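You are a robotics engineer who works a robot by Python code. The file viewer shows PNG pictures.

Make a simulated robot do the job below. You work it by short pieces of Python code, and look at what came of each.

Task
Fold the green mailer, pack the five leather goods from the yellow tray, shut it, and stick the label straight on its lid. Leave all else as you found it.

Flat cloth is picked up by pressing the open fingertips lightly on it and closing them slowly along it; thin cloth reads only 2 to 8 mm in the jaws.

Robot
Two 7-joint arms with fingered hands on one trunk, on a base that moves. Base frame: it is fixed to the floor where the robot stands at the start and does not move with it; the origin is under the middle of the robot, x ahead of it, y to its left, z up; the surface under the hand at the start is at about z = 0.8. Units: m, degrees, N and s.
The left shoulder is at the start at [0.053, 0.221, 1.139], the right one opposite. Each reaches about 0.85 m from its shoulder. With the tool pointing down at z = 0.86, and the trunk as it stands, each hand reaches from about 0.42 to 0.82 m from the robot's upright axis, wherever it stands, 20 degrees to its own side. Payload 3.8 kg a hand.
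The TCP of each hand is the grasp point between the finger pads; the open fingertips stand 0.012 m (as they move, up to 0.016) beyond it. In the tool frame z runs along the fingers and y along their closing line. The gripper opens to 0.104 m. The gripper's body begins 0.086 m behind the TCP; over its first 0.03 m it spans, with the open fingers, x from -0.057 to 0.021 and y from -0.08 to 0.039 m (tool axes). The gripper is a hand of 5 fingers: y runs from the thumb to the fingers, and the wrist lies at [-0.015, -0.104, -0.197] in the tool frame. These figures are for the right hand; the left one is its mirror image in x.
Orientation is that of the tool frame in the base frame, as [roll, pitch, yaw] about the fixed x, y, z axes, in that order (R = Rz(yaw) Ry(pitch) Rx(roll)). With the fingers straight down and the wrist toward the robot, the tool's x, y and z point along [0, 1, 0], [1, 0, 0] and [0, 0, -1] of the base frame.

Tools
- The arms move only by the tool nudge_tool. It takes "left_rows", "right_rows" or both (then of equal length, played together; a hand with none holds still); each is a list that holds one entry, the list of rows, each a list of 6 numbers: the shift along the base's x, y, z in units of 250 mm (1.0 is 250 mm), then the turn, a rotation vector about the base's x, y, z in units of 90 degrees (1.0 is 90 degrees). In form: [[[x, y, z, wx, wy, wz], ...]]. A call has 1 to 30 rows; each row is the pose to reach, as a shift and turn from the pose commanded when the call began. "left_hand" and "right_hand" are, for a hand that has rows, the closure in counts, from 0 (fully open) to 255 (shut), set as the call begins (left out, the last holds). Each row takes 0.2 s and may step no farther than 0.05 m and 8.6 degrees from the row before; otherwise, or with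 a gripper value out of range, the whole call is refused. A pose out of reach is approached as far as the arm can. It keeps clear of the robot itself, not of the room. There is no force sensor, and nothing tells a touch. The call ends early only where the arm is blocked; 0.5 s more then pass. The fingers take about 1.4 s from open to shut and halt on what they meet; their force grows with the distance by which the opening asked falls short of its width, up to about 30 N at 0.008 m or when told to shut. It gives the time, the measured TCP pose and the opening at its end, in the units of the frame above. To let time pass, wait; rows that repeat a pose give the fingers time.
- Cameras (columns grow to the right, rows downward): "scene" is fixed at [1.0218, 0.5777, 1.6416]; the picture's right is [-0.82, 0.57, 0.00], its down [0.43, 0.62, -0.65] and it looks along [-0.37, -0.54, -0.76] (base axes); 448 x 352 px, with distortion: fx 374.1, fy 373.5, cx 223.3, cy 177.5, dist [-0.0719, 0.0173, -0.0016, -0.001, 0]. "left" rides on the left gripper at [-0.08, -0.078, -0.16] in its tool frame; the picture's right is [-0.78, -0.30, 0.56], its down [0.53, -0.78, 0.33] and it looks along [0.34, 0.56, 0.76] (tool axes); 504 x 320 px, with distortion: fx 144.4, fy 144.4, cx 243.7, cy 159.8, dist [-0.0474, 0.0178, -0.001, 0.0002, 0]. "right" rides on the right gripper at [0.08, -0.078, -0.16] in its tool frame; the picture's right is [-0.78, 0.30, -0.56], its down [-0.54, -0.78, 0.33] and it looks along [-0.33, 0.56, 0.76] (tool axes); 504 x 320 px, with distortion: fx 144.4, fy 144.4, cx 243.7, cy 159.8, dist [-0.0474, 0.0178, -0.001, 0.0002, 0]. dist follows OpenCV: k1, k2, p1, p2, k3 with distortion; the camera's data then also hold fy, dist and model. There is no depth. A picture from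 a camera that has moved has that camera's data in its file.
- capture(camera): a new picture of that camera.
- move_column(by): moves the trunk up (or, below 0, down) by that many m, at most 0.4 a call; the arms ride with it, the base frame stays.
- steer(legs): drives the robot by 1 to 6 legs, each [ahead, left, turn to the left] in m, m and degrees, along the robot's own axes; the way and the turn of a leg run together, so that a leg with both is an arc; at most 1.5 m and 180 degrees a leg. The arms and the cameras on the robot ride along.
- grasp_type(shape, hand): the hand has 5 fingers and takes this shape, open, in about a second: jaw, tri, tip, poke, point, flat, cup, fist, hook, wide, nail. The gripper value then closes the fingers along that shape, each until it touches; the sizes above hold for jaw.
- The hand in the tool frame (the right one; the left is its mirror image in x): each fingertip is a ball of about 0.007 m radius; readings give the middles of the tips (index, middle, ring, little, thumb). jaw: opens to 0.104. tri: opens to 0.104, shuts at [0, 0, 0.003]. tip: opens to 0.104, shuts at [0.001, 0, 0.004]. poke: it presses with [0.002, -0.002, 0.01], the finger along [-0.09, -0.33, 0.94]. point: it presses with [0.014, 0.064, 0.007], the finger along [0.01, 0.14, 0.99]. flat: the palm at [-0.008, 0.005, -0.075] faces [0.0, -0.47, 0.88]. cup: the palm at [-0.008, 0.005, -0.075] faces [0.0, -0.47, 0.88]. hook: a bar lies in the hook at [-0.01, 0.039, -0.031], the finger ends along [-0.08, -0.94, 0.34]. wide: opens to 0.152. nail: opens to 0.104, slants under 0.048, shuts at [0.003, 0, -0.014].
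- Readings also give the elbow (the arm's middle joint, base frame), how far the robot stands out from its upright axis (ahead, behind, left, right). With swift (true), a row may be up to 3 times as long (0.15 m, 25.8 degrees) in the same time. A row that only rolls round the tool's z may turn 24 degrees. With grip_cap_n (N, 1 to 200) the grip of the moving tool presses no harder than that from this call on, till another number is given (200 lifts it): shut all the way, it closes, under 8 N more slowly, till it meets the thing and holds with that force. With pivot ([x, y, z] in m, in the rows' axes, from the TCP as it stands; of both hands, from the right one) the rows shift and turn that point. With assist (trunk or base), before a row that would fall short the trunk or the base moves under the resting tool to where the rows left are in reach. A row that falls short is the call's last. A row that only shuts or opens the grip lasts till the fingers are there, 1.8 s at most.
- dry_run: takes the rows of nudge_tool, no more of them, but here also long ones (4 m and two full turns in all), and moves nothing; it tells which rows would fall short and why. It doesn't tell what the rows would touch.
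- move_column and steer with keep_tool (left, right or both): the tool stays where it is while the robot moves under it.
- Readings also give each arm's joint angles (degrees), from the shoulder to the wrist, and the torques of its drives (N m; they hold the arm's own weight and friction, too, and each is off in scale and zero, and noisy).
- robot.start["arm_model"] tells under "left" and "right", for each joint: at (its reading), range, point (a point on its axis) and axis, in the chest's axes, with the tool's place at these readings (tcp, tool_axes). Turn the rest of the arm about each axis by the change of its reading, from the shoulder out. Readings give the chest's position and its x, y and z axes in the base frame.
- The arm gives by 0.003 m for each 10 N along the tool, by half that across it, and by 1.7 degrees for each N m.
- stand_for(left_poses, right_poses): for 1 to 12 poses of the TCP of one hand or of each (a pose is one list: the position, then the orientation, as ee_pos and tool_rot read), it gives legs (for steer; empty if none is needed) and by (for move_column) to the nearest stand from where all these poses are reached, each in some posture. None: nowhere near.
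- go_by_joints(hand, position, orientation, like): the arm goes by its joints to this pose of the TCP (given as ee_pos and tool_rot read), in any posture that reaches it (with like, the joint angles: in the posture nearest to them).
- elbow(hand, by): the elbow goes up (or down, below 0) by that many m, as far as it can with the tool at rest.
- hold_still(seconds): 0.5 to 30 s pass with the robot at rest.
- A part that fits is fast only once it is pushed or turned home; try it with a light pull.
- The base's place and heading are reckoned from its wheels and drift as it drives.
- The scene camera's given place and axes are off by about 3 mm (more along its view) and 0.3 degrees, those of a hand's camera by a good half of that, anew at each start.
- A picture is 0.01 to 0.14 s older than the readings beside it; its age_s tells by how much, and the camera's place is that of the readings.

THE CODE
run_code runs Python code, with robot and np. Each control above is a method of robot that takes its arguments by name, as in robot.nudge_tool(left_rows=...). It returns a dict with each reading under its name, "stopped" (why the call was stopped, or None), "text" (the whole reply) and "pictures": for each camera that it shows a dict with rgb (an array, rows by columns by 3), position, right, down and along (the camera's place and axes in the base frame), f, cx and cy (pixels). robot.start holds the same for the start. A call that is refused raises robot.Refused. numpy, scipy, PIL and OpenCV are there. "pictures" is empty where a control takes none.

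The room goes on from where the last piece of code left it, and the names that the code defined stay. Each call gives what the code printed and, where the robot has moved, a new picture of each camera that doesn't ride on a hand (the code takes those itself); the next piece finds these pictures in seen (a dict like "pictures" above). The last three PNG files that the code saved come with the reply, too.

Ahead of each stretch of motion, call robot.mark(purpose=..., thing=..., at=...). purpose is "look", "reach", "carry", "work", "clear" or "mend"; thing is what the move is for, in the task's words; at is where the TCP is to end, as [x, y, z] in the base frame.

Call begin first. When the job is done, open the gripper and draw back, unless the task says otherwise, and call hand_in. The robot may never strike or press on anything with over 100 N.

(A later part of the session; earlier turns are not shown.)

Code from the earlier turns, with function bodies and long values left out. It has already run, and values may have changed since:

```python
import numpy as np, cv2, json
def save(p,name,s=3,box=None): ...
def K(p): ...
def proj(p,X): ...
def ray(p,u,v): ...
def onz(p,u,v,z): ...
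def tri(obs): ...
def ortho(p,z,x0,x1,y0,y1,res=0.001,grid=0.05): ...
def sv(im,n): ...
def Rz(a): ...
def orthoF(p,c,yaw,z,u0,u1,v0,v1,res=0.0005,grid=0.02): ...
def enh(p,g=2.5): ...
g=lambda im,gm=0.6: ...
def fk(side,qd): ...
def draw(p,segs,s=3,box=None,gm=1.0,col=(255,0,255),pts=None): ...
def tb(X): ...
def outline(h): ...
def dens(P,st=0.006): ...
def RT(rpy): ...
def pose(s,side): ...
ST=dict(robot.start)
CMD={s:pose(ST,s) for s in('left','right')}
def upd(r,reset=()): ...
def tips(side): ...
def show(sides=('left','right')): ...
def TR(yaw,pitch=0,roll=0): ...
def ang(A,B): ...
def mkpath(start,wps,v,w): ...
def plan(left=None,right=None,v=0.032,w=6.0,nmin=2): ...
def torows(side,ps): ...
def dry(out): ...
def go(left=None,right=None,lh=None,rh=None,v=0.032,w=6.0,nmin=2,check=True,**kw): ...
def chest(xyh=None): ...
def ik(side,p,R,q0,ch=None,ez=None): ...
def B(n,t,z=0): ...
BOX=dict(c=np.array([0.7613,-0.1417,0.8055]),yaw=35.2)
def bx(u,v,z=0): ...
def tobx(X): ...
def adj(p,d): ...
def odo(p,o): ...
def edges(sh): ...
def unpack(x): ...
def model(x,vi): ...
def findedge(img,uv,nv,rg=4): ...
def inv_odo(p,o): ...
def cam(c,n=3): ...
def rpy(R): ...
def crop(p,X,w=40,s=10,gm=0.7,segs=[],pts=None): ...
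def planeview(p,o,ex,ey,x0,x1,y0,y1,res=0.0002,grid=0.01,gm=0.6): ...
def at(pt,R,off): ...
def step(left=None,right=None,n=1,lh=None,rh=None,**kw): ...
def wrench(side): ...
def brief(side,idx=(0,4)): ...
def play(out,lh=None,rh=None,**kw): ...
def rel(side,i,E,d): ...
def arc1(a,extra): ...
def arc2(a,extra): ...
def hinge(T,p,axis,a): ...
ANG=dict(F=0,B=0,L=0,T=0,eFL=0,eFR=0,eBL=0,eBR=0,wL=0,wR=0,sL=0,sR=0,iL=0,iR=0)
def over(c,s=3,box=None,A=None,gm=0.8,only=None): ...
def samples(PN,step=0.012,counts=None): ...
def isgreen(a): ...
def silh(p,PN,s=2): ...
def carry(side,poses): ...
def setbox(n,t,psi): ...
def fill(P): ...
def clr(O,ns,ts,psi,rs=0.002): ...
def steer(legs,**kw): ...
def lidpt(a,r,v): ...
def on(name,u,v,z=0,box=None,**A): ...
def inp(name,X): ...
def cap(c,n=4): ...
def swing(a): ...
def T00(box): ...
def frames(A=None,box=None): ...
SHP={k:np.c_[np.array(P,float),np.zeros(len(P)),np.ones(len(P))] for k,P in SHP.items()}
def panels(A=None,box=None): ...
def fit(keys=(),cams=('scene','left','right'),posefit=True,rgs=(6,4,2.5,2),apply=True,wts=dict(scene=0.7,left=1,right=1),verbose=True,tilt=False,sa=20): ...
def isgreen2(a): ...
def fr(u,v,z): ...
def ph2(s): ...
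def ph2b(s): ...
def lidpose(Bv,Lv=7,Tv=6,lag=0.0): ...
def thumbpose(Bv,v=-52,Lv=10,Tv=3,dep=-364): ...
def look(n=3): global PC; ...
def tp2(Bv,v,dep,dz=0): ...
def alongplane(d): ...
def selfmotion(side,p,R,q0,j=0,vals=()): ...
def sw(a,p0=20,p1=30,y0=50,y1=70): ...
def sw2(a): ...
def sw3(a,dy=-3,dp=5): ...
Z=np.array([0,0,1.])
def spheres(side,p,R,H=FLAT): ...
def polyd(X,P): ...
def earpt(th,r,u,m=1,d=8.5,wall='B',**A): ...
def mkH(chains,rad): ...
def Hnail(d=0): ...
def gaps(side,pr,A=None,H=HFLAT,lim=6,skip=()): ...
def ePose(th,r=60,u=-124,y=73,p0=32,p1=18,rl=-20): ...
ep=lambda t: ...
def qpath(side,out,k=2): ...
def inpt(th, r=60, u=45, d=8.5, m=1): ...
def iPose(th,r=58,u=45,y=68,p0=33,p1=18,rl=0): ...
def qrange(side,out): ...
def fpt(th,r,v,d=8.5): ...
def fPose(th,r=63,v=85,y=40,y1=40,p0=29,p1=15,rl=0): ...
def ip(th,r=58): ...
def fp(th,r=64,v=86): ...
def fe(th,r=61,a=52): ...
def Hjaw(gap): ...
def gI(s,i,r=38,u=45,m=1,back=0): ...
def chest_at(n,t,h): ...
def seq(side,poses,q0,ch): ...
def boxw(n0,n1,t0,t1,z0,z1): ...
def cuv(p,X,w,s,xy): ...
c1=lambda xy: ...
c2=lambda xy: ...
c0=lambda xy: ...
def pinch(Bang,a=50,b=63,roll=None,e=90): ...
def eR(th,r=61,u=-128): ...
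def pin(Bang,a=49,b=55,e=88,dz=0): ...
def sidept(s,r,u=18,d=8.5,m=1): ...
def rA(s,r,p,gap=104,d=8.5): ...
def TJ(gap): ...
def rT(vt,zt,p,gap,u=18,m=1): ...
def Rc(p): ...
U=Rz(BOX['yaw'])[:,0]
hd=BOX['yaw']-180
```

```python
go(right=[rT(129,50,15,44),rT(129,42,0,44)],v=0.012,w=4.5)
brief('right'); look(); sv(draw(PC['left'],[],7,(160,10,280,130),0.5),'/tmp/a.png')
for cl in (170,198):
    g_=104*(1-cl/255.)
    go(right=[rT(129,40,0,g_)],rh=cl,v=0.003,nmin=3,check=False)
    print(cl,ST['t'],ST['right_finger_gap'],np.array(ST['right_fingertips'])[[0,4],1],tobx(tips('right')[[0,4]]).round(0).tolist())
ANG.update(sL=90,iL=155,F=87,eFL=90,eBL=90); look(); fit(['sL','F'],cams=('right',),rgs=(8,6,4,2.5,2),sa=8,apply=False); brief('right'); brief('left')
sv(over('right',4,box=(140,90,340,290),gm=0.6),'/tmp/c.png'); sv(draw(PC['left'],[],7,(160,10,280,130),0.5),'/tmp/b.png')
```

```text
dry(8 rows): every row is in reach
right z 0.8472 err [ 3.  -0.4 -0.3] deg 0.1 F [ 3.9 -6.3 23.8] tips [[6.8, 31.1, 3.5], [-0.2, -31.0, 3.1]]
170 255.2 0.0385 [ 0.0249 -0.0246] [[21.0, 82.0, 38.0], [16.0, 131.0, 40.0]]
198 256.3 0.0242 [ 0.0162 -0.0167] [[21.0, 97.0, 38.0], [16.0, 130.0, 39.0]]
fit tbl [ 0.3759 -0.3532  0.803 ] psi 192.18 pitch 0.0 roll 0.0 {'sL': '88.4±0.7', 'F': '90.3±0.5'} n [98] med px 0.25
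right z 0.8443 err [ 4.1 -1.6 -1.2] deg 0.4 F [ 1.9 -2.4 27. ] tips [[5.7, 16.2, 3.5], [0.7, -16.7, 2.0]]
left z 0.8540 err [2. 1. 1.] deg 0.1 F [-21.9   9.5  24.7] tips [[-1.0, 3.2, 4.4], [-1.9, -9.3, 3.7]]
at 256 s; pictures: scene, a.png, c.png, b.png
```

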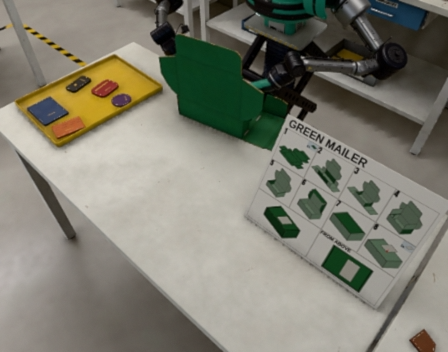

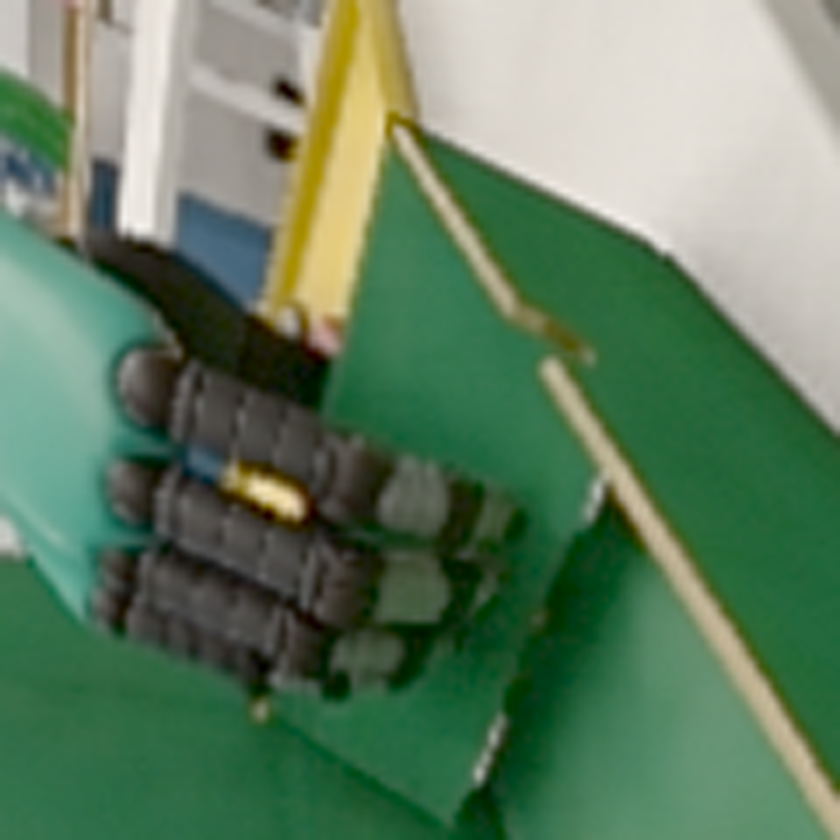

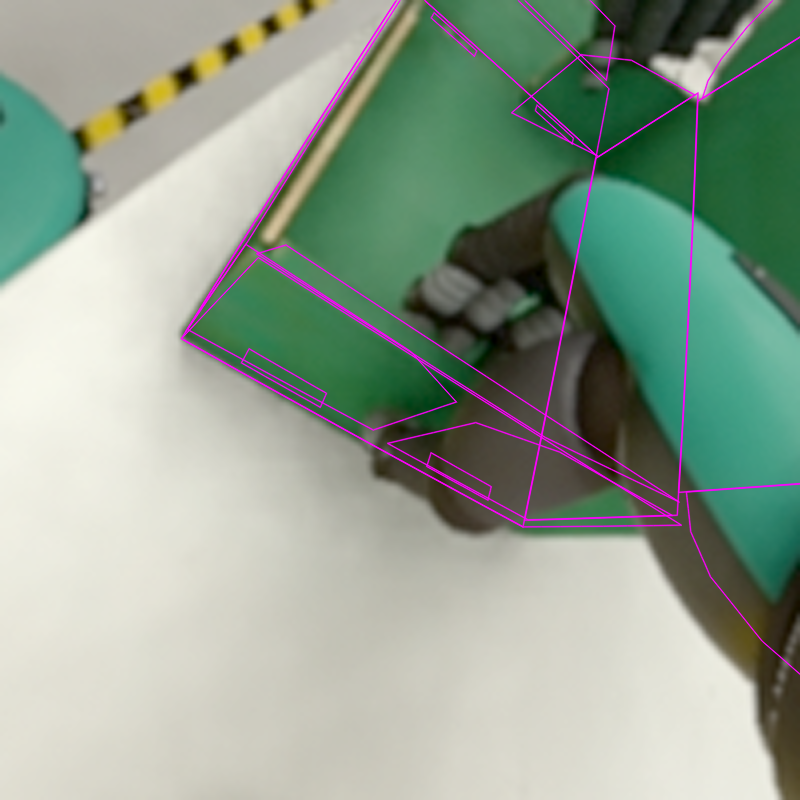

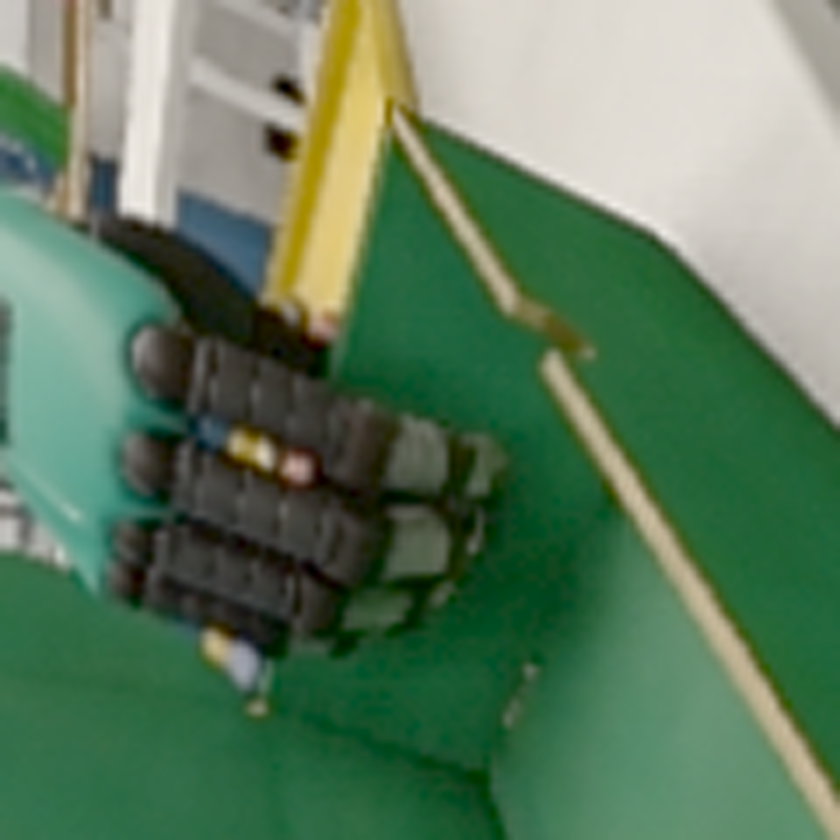

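```python
go(right=[rT(130,38,0,12)],rh=226,v=0.003,nmin=3,check=False); print(ST['right_finger_gap'],tobx(tips('right')[[0,4]]).round(0).tolist())
go(right=[rT(130,37,0,7)],rh=255,v=0.003,nmin=4,check=False,grip_cap_n=200); print(ST['right_finger_gap'],tobx(tips('right')[[0,4]]).round(0).tolist()); brief('right',(0,1,2,4))
look(); sv(draw(PC['left'],[],7,(160,10,280,130),0.5),'/tmp/a.png')
step(right=[0,0,-0.007],n=3); print(ST['right_finger_gap']); brief('right',(0,1,2,4)); print(ST['text'][-400:])
ANG.update(sL=90,iL=180,F=90); look(); fit(['sL','F'],cams=('right',),rgs=(8,6,4,2.5,2),sa=8,apply=False)
sv(draw(PC['right'],[],6,(160,110,330,260),0.55),'/tmp/c.png'); sv(draw(PC['left'],[],7,(160,10,280,130),0.5),'/tmp/b.png')
```

```text
0.018 [[21.0, 100.0, 38.0], [16.0, 130.0, 39.0]]
0.0159 [[19.0, 102.0, 38.0], [13.0, 132.0, 39.0]]
right z 0.8441 err [3.4 1.8 1.6] deg 0.6 F [ 5.  -5.8 19.5] tips [[4.8, 16.7, 3.1], [-11.6, 16.1, 3.6], [-28.5, 15.3, 0.2], [-0.6, -13.7, 1.9]]
0.0159
right z 0.8445 err [3.3 0.4 9. ] deg 0.6 F [ 4.  -2.6  8.3] tips [[4.8, 16.7, 3.1], [-11.6, 16.1, 3.6], [-27.6, 15.0, -1.2], [-0.6, -13.7, 1.9]]
.85, 0.07, -0.97, -0.02, -0.17]
right_elbow: [0.372, -0.7397, 1.0162]
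right joints allow a turn about the tool's z of: [200.0, -130.0]
trunk travel left (down, up): [-0.219, 0.238]
robot x, y, heading: [0.0159, -0.4643, 12.9]
stands out: [0.571, 0.359, 0.552, 0.429]
chest position: [0.0273, -0.459, 1.1458]
chest axes: [[0.9638, 0.2229, -0.1464], [-0.2253, 0.9743, 0.0001], [0.1427, 0.0329, 0.9892]]
fit tbl [ 0.3773 -0.3559  0.803 ] psi 192.40 pitch 0.0 roll 0.0 {'sL': '88.6±0.6', 'F': '89.6±0.5'} n [115] med px 0.29
at 260 s; pictures: scene, a.png, c.png, b.png
```

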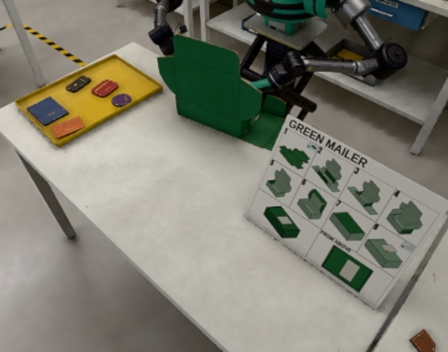

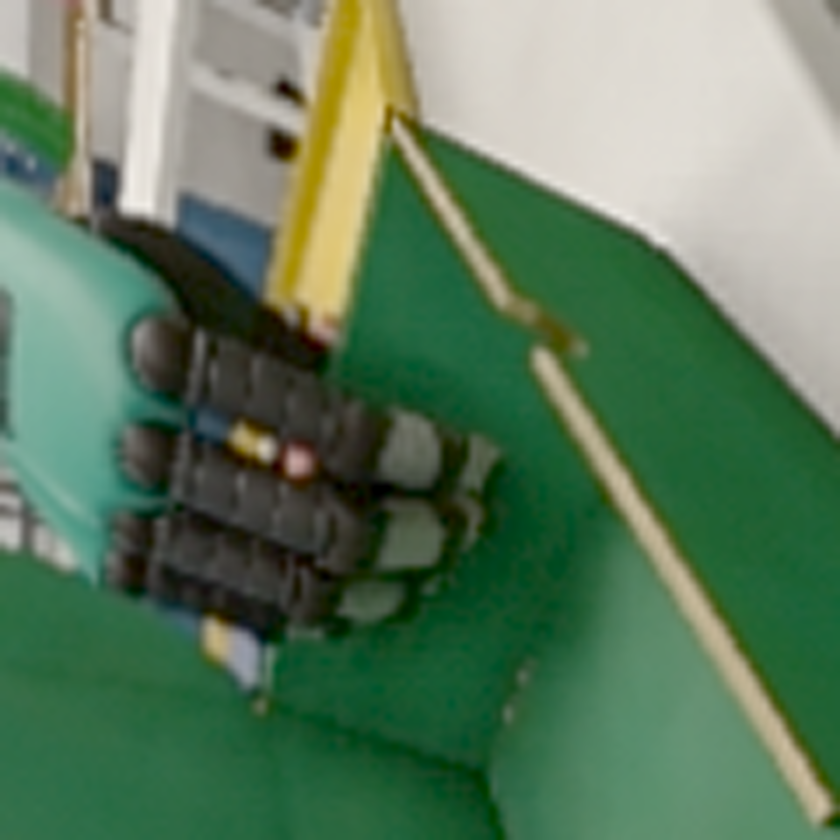

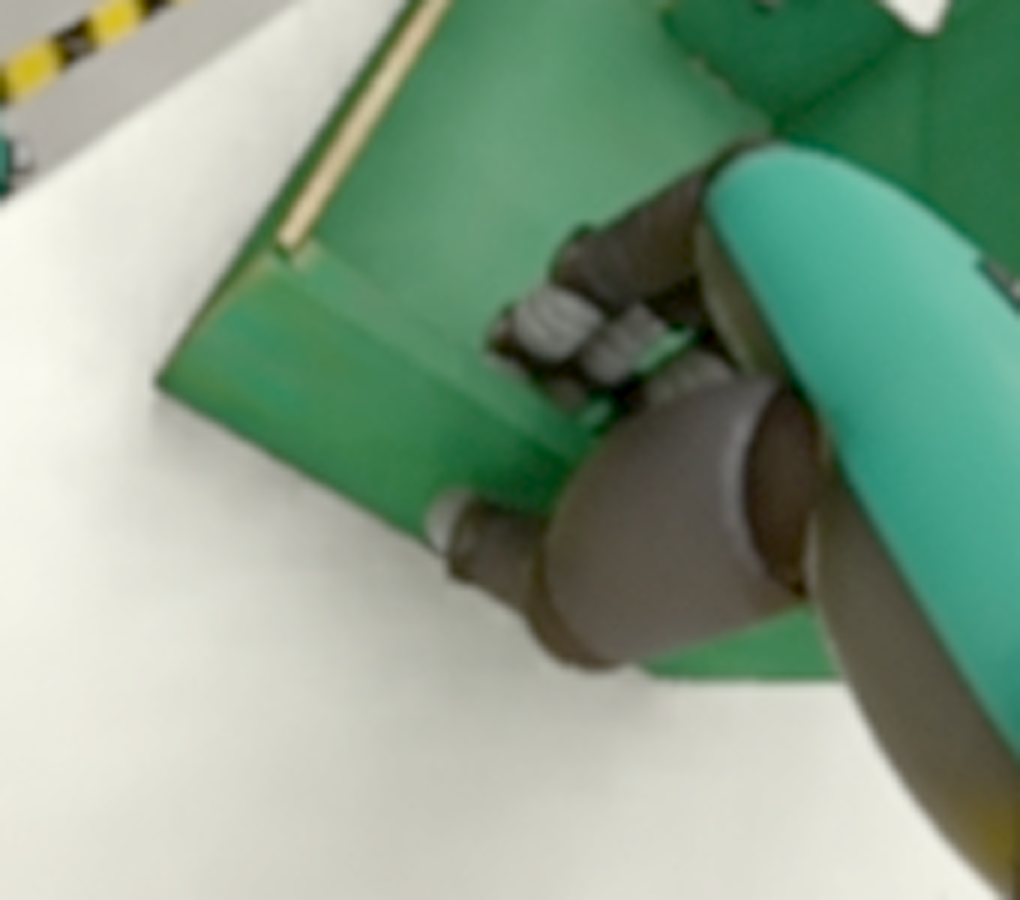

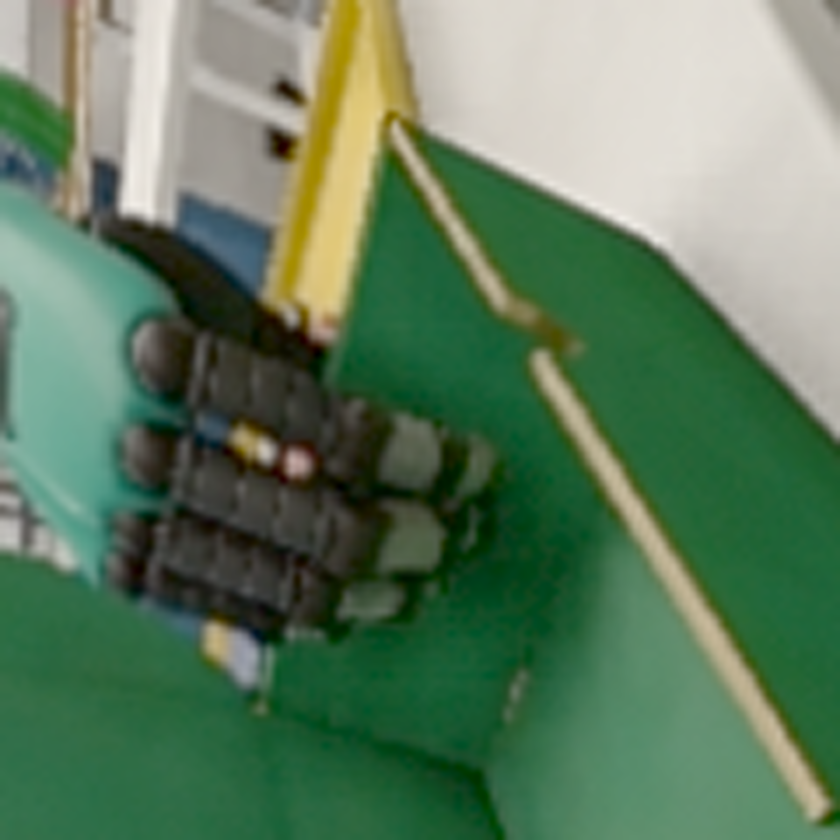

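```python
ANG.update(B=90.5,L=0,F=89.5,sL=89,iL=172,eBR=105); b1=dict(BOX); fit([],cams=('right',),rgs=(4,2.5,2)); BR=dict(BOX)
fit(['B','F','L'],cams=('left',),rgs=(8,6,4,2.5,2),sa=3,tilt=True); 
p=PC['left']
for xy in((518,690),(528,665),(508,718),(485,768),(560,610)):
    uv=(np.array(xy)+.5)/7-.5+[160,10]; print(xy,tobx(onz(p,*uv,bx(0,100,1)[2])).round(1))
sv(over('left',10,box=(190,60,270,130),gm=0.45),'/tmp/a.png')
p8=cam('left',10); sv(draw(enh(p8,1.5),[],10,(190,60,270,130),0.5),'/tmp/b.png')
BOX.update(BR); p8=cam('right',10); sv(draw(enh(p8,1.5),[],10,(185,125,275,205),0.8),'/tmp/c.png')
```

```text
fit tbl [ 0.3773 -0.3559  0.803 ] psi 192.41 pitch 0.0 roll 0.0 {} n [116] med px 0.28
fit tbl [ 0.3773 -0.3504  0.8014] psi 192.37 pitch -0.5 roll -0.3 {'B': '89.2±1.0', 'F': '88.8±0.4', 'L': '1.9±1.4'} n [105] med px 0.16
(518, 690) [-41.6  96.1   1. ]
(528, 665) [-32.1  96.4   1. ]
(508, 718) [-52.   94.9   1. ]
(485, 768) [-74.5  96.2   1. ]
(560, 610) [-8.6 91.   1. ]
at 260 s; pictures: a.png, b.png, c.png
```

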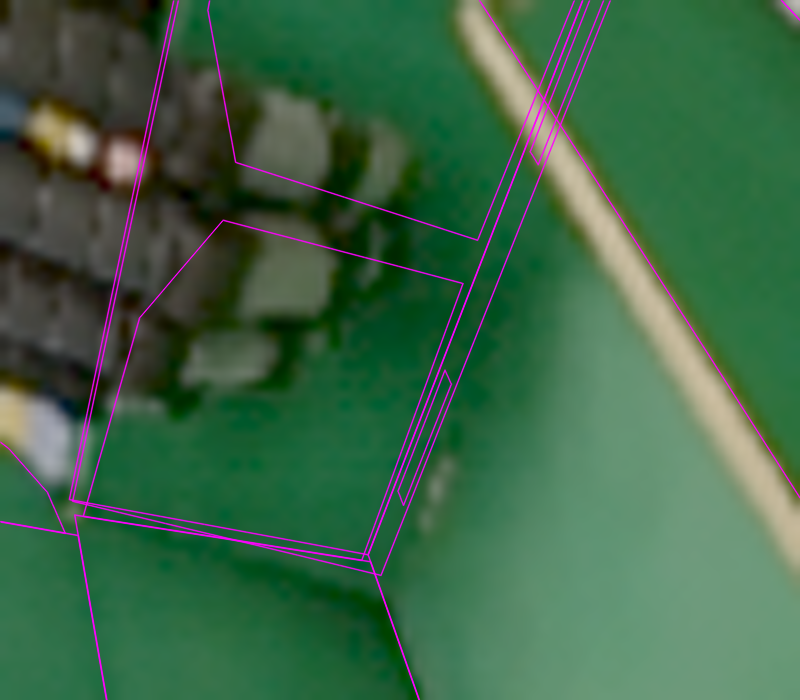

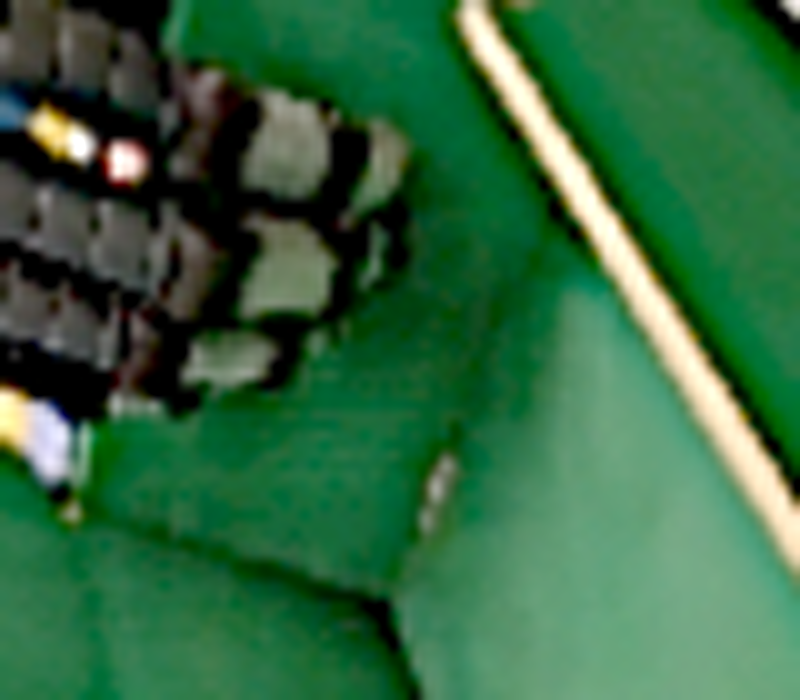

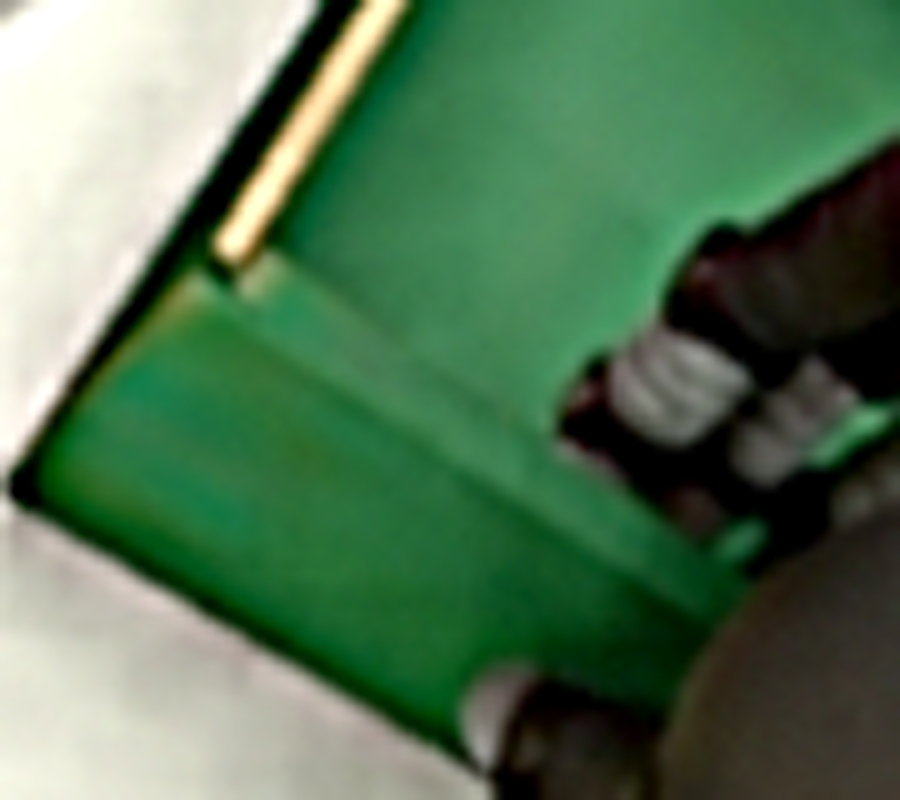

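```python
th=tobx(tips('right')[4]); print(th)
def rP(vt,zt,p,yt=-13.7,u=18): return at(bx(u,vt,zt),TR(hd+90,p),np.array([0,yt/1000,0.002]))
print(tobx(CMD['right'][0]+CMD['right'][1]@[0,-0.0137,0.002]))
ut,vt,zt=tobx(CMD['right'][0]+CMD['right'][1]@[0,-0.0137,0.002])
go(right=[rP(vt,zt+4,7,u=ut),rP(vt+1,zt+4,15,u=ut)],v=0.004,w=3,rh=255)
print(ST['right_finger_gap']); brief('right',(0,1,2,4)); brief('left')
look(); p8=cam('left',8); sv(draw(enh(p8,1.5),[],10,(190,60,270,130),0.5),'/tmp/b.png'); p8=cam('right',8); sv(draw(enh(p8,1.5),[],8,(175,120,285,215),0.8),'/tmp/c.png')
```

```text
[ 13.9079 128.8609  39.4826]
[ 17.7378 127.8828  30.5   ]
dry(6 rows): every row is in reach
0.0142
right z 0.8434 err [ 3.  -1.2  0.4] deg 1.0 F [ 5.2 -5.5 20. ] tips [[5.2, 15.4, 4.1], [-11.4, 15.5, 4.3], [-27.7, 14.7, 0.1], [0.4, -11.1, 1.1]]
left z 0.8524 err [ 1.4  0.7 -0.6] deg 0.1 F [-21.3   9.9  24.6] tips [[-1.0, 3.2, 4.4], [-0.8, -8.9, 2.9]]
at 264 s; pictures: scene, b.png, c.png
```

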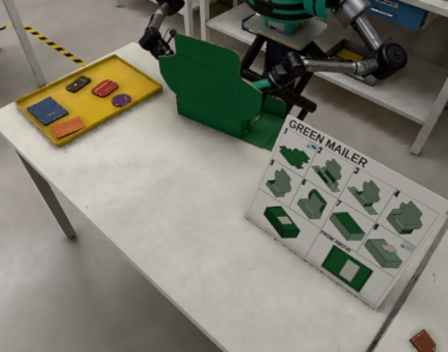

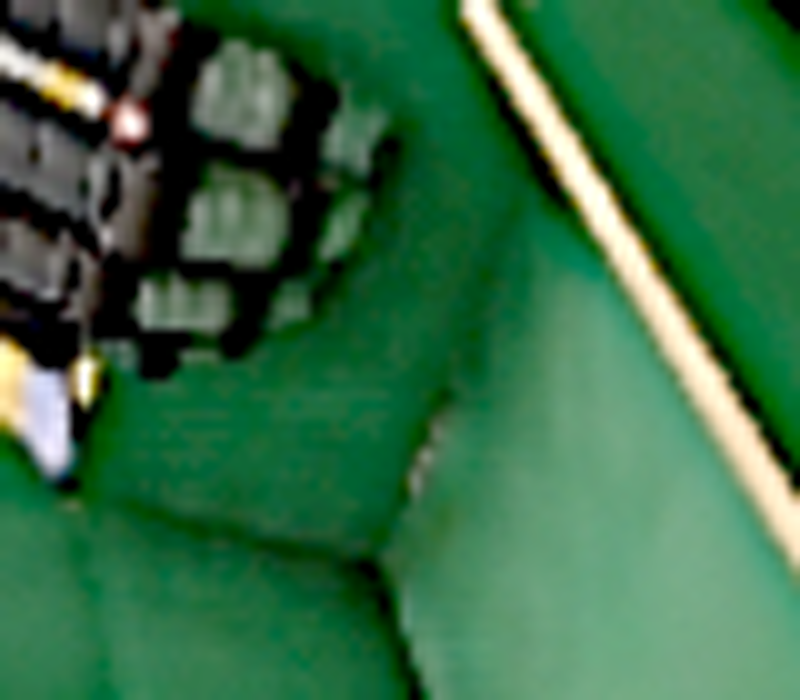

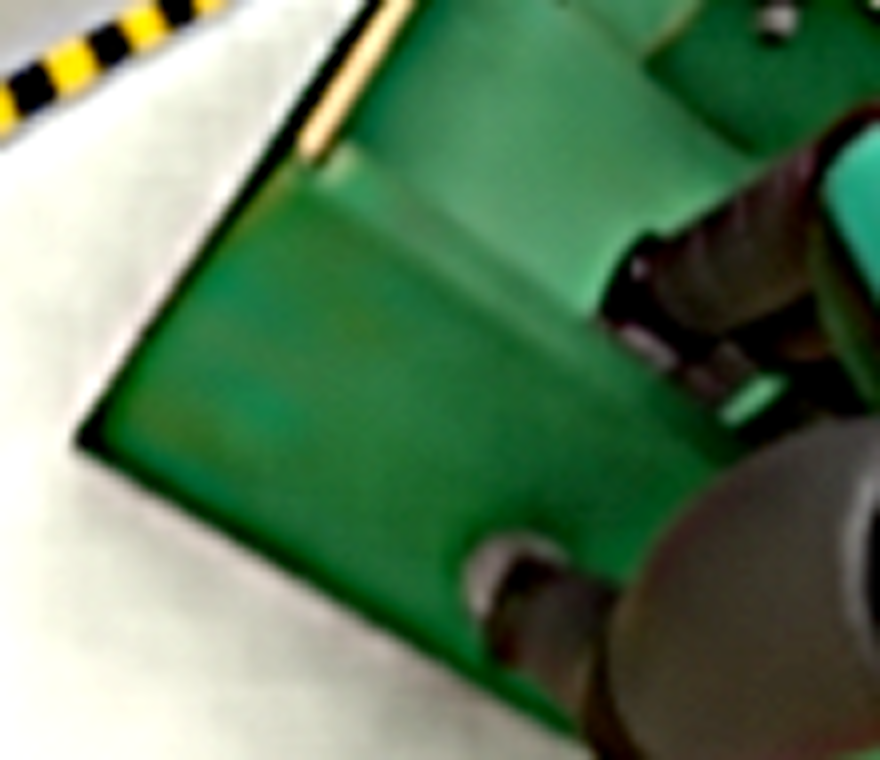

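```python
BR=dict(BOX); fit(['sL','F'],cams=('right',),rgs=(6,4,2.5,2),sa=4,tilt=True,apply=False); fit(['sL','F'],cams=('right',),rgs=(6,4,2.5,2),sa=4); BR=dict(BOX); print(tobx(tips('right')).round(1).tolist())
fit(['B','F','L'],cams=('left',),rgs=(8,6,4,2.5,2),sa=3,tilt=True); BL=dict(BOX)
p=PC['left']
for xy in((428,455),(442,415),(412,495),(378,565)):
    uv=(np.array(xy)+.5)/10-.5+[190,60]; print(xy,tobx(onz(p,*uv,bx(0,100,1)[2])).round(1))
sv(over('left',10,box=(190,60,270,130),gm=0.45,only=['slotL1','slotL-1','base','B','F']),'/tmp/a.png'); print(SHP['slotL1'],SHP['iL'],SHP['sL']); BOX.update(BR)
```

```text
fit tbl [ 0.3788 -0.3621  0.8071] psi 191.29 pitch 0.8 roll 0.6 {'sL': '93.2±1.3', 'F': '89.2±0.3'} n [96] med px 0.23
fit tbl [ 0.3781 -0.359   0.803 ] psi 191.47 pitch 0.0 roll 0.0 {'sL': '89.9±0.9', 'F': '88.9±0.4'} n [95] med px 0.22
[[19.8, 99.8, 40.3], [3.2, 99.0, 40.1], [-13.1, 100.1, 44.0], [-27.9, 103.1, 55.2], [13.8, 126.0, 36.6]]
fit tbl [ 0.374  -0.3523  0.8019] psi 191.56 pitch -0.7 roll -0.4 {'B': '89.2±1.1', 'F': '88.9±0.4', 'L': '2.1±1.5'} n [109] med px 0.15
(428, 455) [-43.2 106.3   1. ]
(442, 415) [-33.1 107.6   1. ]
(412, 495) [-54.4 106.    1. ]
(378, 565) [-77.6 108.6   1. ]
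[[ 26. 115.   0.   1.]
 [ 60. 115.   0.   1.]
 [ 60. 121.   0.   1.]
 [ 26. 121.   0.   1.]] [[ 78.  207.5   0.    1. ]
 [ 76.  283.5   0.    1. ]
 [-76.  283.5   0.    1. ]
 [-78.  207.5   0.    1. ]] [[ 82. 124.   0.   1.]
 [ 82. 201.   0.   1.]
 [-82. 201.   0.   1.]
 [-82. 124.   0.   1.]]
at 264 s; pictures: a.png
```

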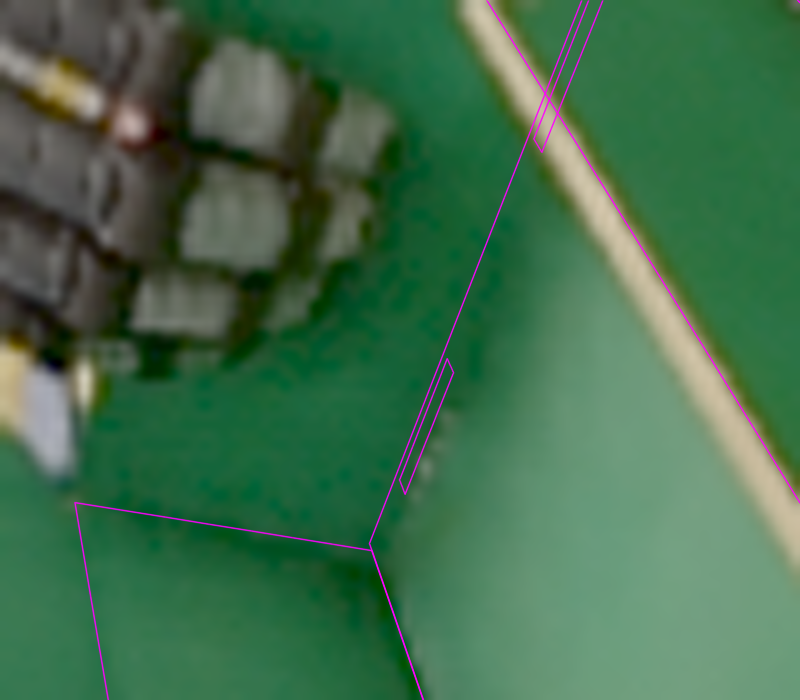

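```python
hd=BOX['yaw']-180
ut,vt,zt=tobx(CMD['right'][0]+CMD['right'][1]@[0,-0.0111,0.002]); print(ut,vt,zt)
go(right=[rP(vt+0.5,zt-3,22,yt=-11.1,u=ut),rP(vt+1.5,zt-5,30,yt=-11.1,u=ut)],v=0.004,w=3,rh=255)
print(ST['right_finger_gap']); brief('right',(0,1,2,4)); brief('left')
look(); fit(['sL','F'],cams=('right',),rgs=(6,4,2.5,2),sa=4); BR=dict(BOX); print(tobx(tips('right')).round(1).tolist())
BOX.update(BL); fit(['B','F','L'],cams=('left',),rgs=(8,6,4,2.5,2),sa=3,tilt=True); BL=dict(BOX)
p8=cam('left',8); sv(over(enh(p8,1.0),10,box=(190,60,270,130),gm=0.5,only=['slotL1','slotL-1','B','F']),'/tmp/b.png'); p8=cam('right',8); sv(draw(enh(p8,1.0),[],8,(175,120,285,215),0.8),'/tmp/c.png'); BOX.update(BR)
```

```text
15.857126510923997 123.4184632966346 35.17292951726647
dry(7 rows): every row is in reach
0.0134
right z 0.8421 err [ 1.6 -0.2  1.6] deg 2.6 F [ 7.9 -9.5 17.3] tips [[5.3, 10.7, 3.6], [-10.6, 11.2, 3.0], [-26.8, 12.1, -0.9], [0.7, -8.0, 0.1]]
left z 0.8546 err [0.9 1.3 1.6] deg 0.3 F [-26.3   9.8  23.5] tips [[-1.0, 3.2, 4.4], [-0.8, -8.9, 2.9]]
fit tbl [ 0.3779 -0.3572  0.803 ] psi 191.06 pitch 0.0 roll 0.0 {'sL': '90.2±0.9', 'F': '88.4±0.3'} n [134] med px 0.22
[[19.5, 108.1, 40.9], [3.6, 107.4, 41.7], [-12.6, 107.9, 45.5], [-27.5, 107.4, 58.0], [14.3, 126.1, 35.3]]
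fit tbl [ 0.376  -0.35    0.8028] psi 191.44 pitch -0.7 roll -0.8 {'B': '89.8±0.9', 'F': '89.0±0.4', 'L': '2.2±1.3'} n [111] med px 0.17
at 266 s; pictures: scene, b.png, c.png
```

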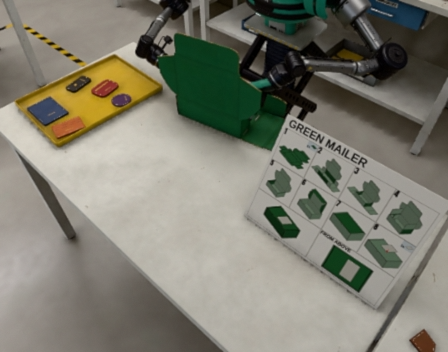

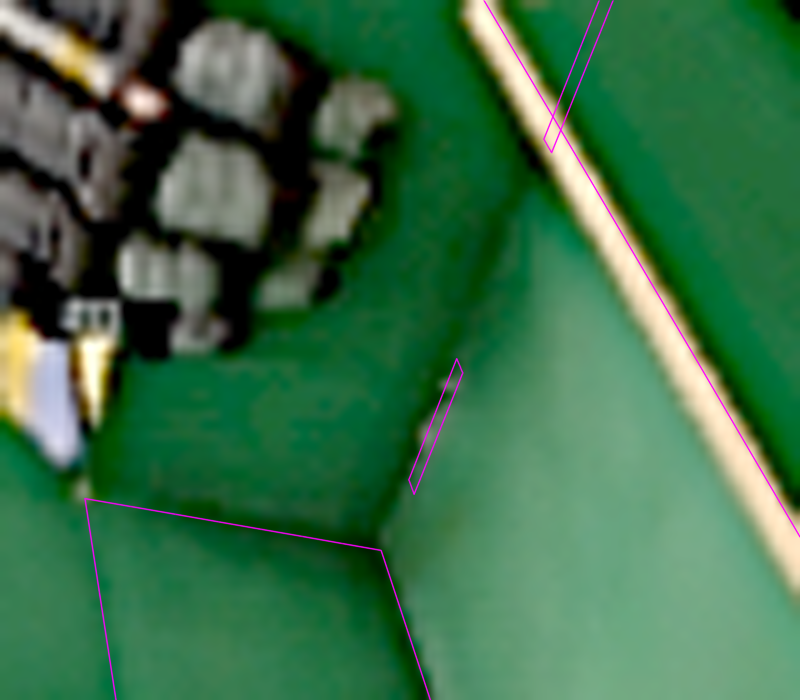

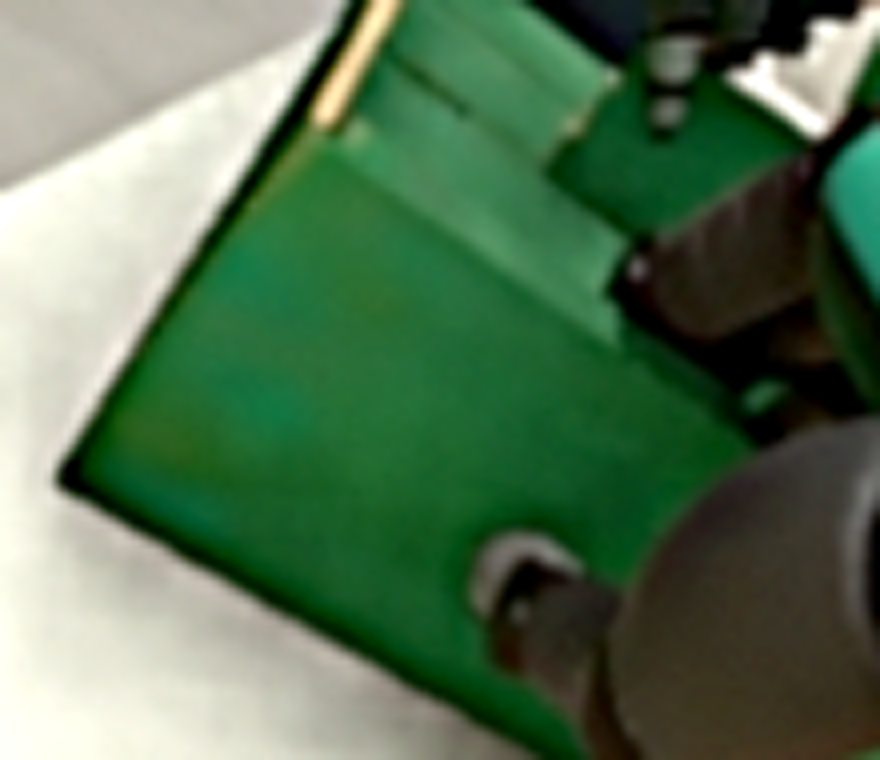

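```python
ut,vt,zt=tobx(CMD['right'][0]+CMD['right'][1]@[0,-0.008,0.001]); print(ut,vt,zt)
go(right=[rP(vt,zt-1,15,yt=-8.5,u=ut),rP(vt,zt-5,0,yt=-9,u=ut)],v=0.004,w=5,rh=255)
print(ST['right_finger_gap']); brief('right',(0,1,2,4)); brief('left')
look(); fit(['sL','F'],cams=('right',),rgs=(6,4,2.5,2),sa=4); BR=dict(BOX); print(tobx(tips('right')).round(1).tolist())
BOX.update(BL); fit(['B','F','L'],cams=('left',),rgs=(8,6,4,2.5,2),sa=3,tilt=True); BL=dict(BOX)
p8=cam('left',8); sv(over(enh(p8,1.0),10,box=(190,60,270,130),gm=0.5,only=['slotL1','B','F']),'/tmp/b.png'); p8=cam('right',8); sv(draw(enh(p8,1.0),[],8,(175,120,285,215),0.8),'/tmp/c.png'); BOX.update(BR)
```

```text
15.150657125186735 124.679785346586 32.58895492105085
dry(7 rows): every row is in reach
0.0124
right z 0.8399 err [ 3.6 -0.6  7.3] deg 0.4 F [ 5.4 -2.3  9. ] tips [[7.1, 9.0, 1.8], [-9.7, 10.1, 1.9], [-26.7, 9.7, -1.5], [1.1, -9.4, 0.8]]
left z 0.8534 err [1.4 0.8 0.4] deg 0.2 F [-28.    9.8  29. ] tips [[-1.0, 3.2, 4.4], [-0.8, -8.9, 2.9]]
fit tbl [ 0.3783 -0.3564  0.803 ] psi 191.64 pitch 0.0 roll 0.0 {'sL': '89.6±0.8', 'F': '89.1±0.4'} n [118] med px 0.26
[[21.0, 109.3, 35.1], [4.2, 108.2, 35.1], [-12.8, 108.6, 38.6], [-27.9, 108.5, 49.9], [15.0, 127.7, 36.1]]
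fit tbl [ 0.3744 -0.3502  0.8019] psi 191.57 pitch -0.6 roll -0.2 {'B': '89.4±0.9', 'F': '88.8±0.4', 'L': '2.5±1.2'} n [110] med px 0.16
at 268 s; pictures: scene, b.png, c.png
```

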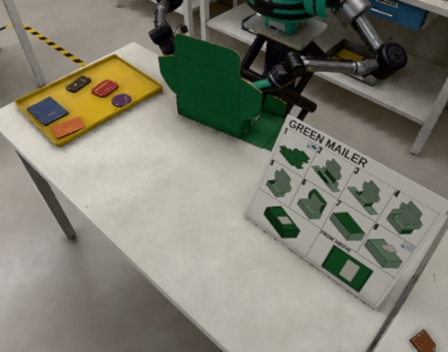

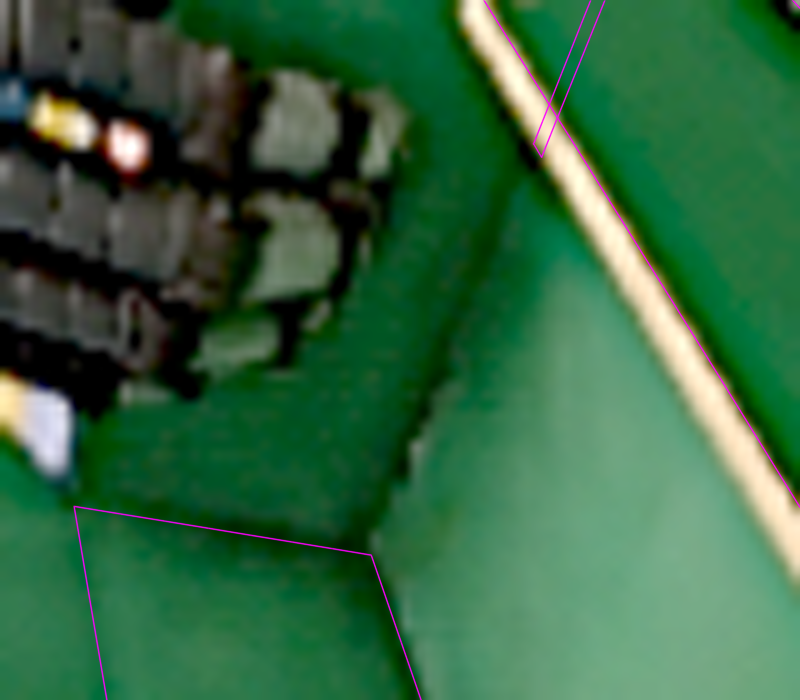

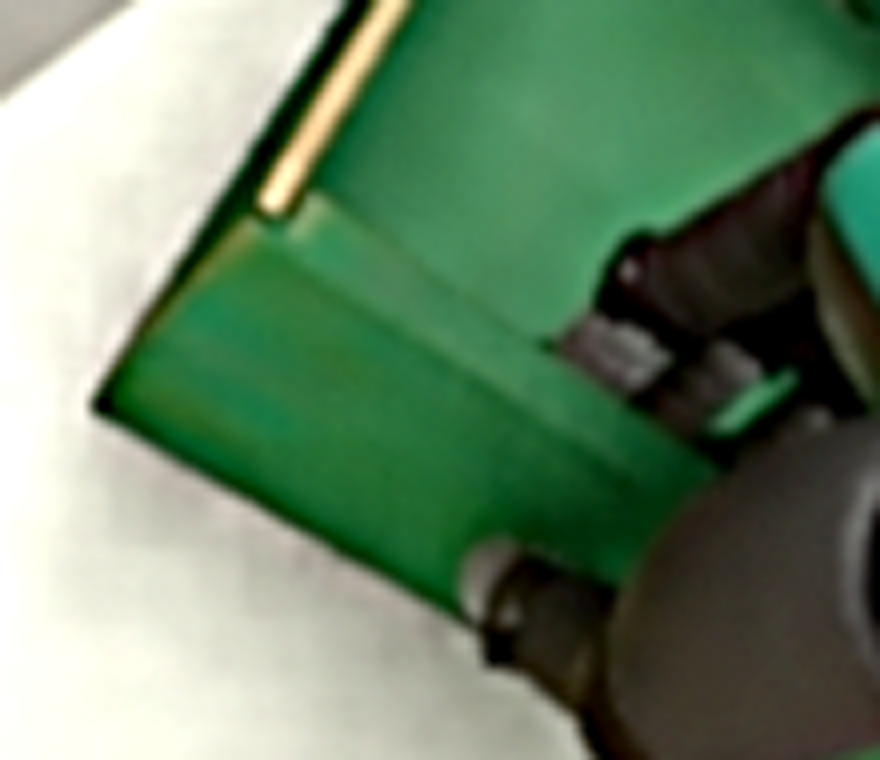

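```python
ut,vt,zt=tobx(CMD['right'][0]+CMD['right'][1]@[0,-0.009,0.001])
go(right=[rP(vt,zt-3,-14,yt=-9,u=ut)],v=0.004,w=5,rh=255)
print(ST['right_finger_gap']); brief('right',(0,1,2,4)); pA=cam('left',8)
go(right=[(bx(17,118,40),TR(hd+90,-3))],v=0.004,w=5,rh=170,nmin=4)
print(ST['right_finger_gap']); brief('right',(0,1,2,4)); look(); pB=cam('left',8)
sv(np.hstack([draw(enh(p_,1.0),[],10,(190,60,270,130),0.5) for p_ in(pA,pB)]),'/tmp/b.png'); p8=cam('right',8); sv(draw(enh(p8,1.0),[],8,(175,120,285,215),0.8),'/tmp/c.png')
```

```text
dry(4 rows): every row is in reach
0.0126
right z 0.8401 err [ 3.9 -0.6 11.7] deg 0.7 F [4.  0.4 4. ] tips [[6.2, 8.2, 1.5], [-11.2, 9.0, 0.5], [-26.5, 8.7, -1.8], [1.8, -9.9, 0.9]]
dry(5 rows): every row is in reach
0.0352
right z 0.8418 err [ 1.2 -0.7 -1.2] deg 0.0 F [ 2.7 -6.4 26.3] tips [[5.9, 23.6, 2.4], [-10.4, 24.6, 3.5], [-25.8, 25.4, -0.6], [-0.3, -24.9, 2.6]]
at 271 s; pictures: scene, b.png, c.png
```

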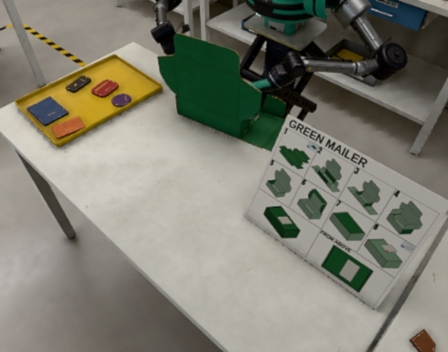

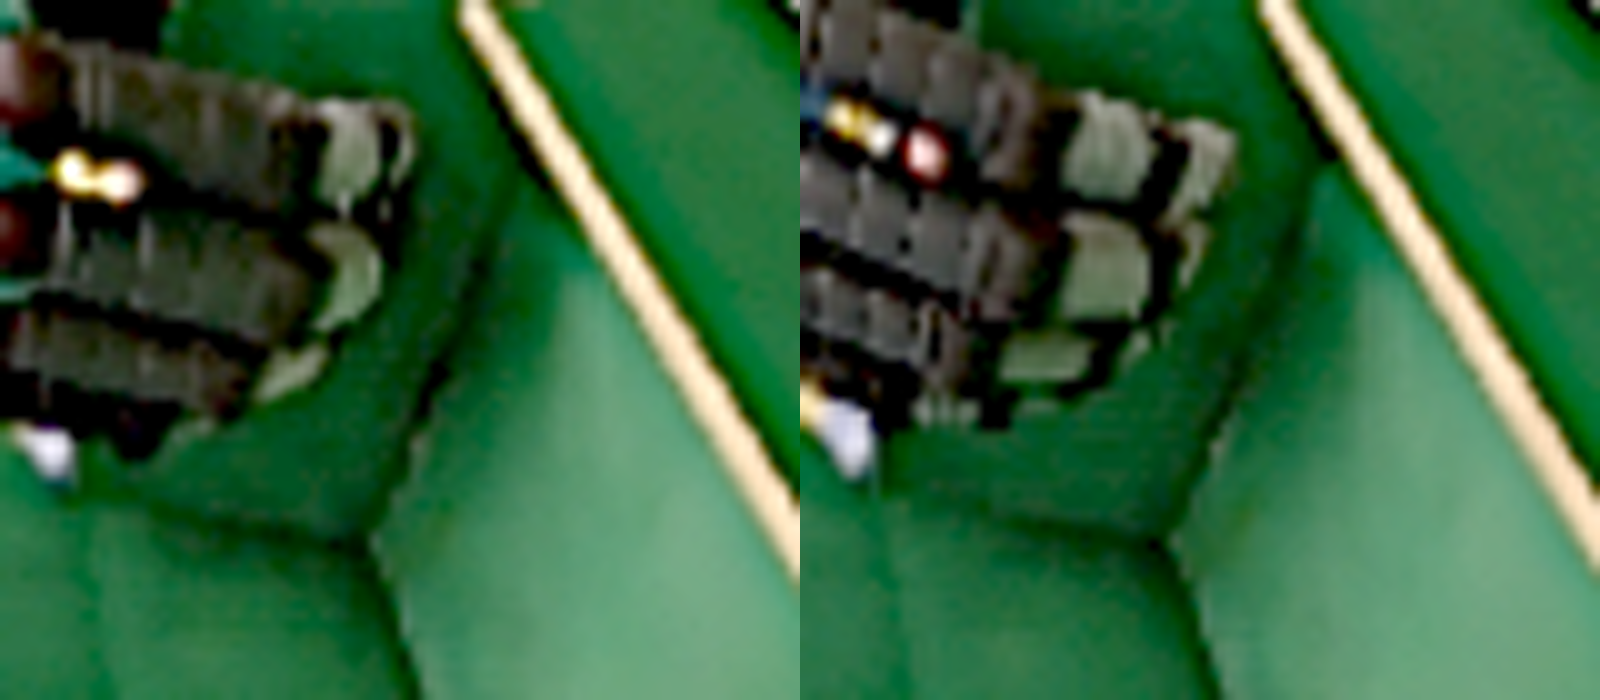

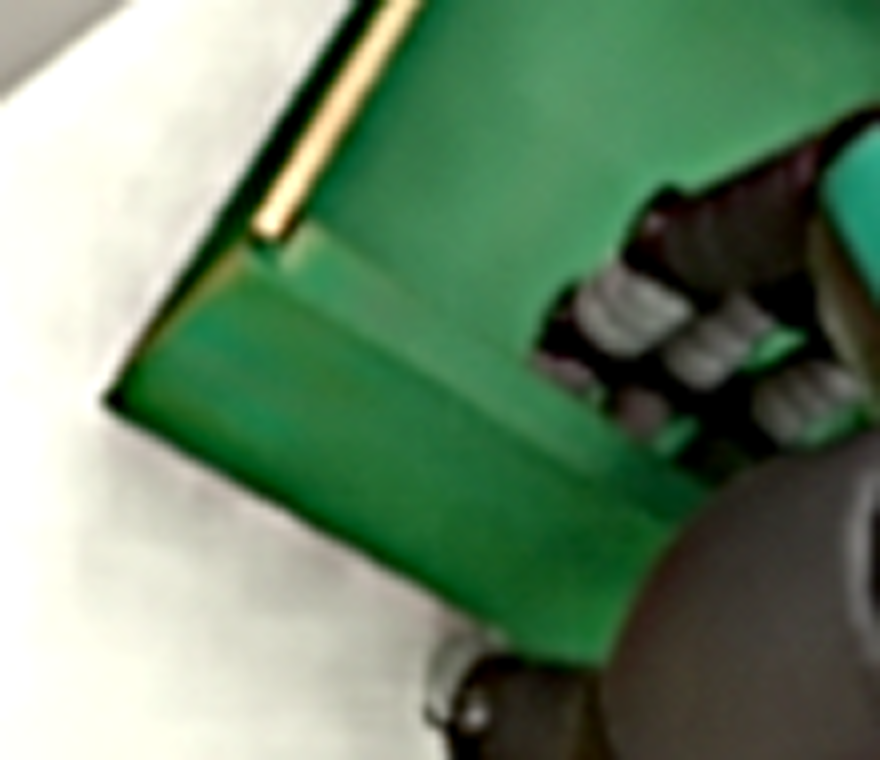

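```python
ANG.update(sL=90,iL=180,eFL=90,eBL=90,B=89.5,F=89,L=2); BOX.update(BR); fit([],cams=('right',),rgs=(6,4,2.5,2)); BR=dict(BOX)
BOX.update(BL); fit([],cams=('left',),rgs=(6,4,2.5,2),tilt=True); BL=dict(BOX); hd=BOX['yaw']-180; V=Rz(BOX['yaw'])[:,1]; U=Rz(BOX['yaw'])[:,0]
pp=tobx(tips('left')[[0,4]].mean(0)); print(pp)
robot.mark(purpose='clear',thing='green mailer (back ear)',at=(CMD['left'][0]+[0,0,0.09]).tolist())
BOX.update(BR)
go(left=[(CMD['left'][0]-V*(pp[1]+128)/1000+U*0.002+Z*0.001,CMD['left'][1])],right=[(bx(15,120,38),TR(hd+90,0))],rh=255,v=0.008,nmin=3)
step(left=[0,0,0],n=2,lh=150)
go(left=[(CMD['left'][0]+Z*0.03+U*0.02,CMD['left'][1]),(bx(60,-190,135),TR(hd-50,12,5))],v=0.03)
upd(robot.grasp_type(shape='jaw',hand='left'))
brief('right',(0,1,2,4)); print(ST['right_finger_gap'])
look(); ANG['eBR']=85; fit(['eBR','eFR'],cams=('left',),rgs=(8,6,4,2.5,2),sa=6,apply=False); sv(over('left',2,gm=0.6),'/tmp/b.png'); sv(over('right',2,gm=0.6),'/tmp/c.png')
```

```text
fit tbl [ 0.3767 -0.359   0.803 ] psi 191.74 pitch 0.0 roll 0.0 {} n [104] med px 0.25
fit tbl [ 0.3762 -0.3517  0.801 ] psi 191.74 pitch -0.3 roll -0.2 {} n [105] med px 0.15
[ -26.7086 -116.2826   47.9501]
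dry(3 rows): every row is in reach
dry(10 rows): left hand would fall short: row 8, 9, 10 (row 8: joint 4 at its end (1 is at the shoulder); short by 0.006 m and 3.0 degrees; the last pose is in reach with the trunk moved by 0.05 m; with assist the robot looks for a place from which the rows are in reach)
Traceback (most recent call last):
  File "code147", line 8, in <module>
    go(left=[(CMD['left'][0]+Z*0.03+U*0.02,CMD['left'][1]),(bx(60,-190,135),TR(hd-50,12,5))],v=0.03)
    ~~^^^^^^^^^^^^^^^^^^^^^^^^^^^^^^^^^^^^^^^^^^^^^^^^^^^^^^^^^^^^^^^^^^^^^^^^^^^^^^^^^^^^^^^^^^^^^^
  File "code10", line 66, in go
    if check and not dry(out): raise RuntimeError('would fall short')
                               ^^^^^^^^^^^^^^^^^^^^^^^^^^^^^^^^^^^^^^
RuntimeError: would fall short
at 274 s; pictures: scene
```

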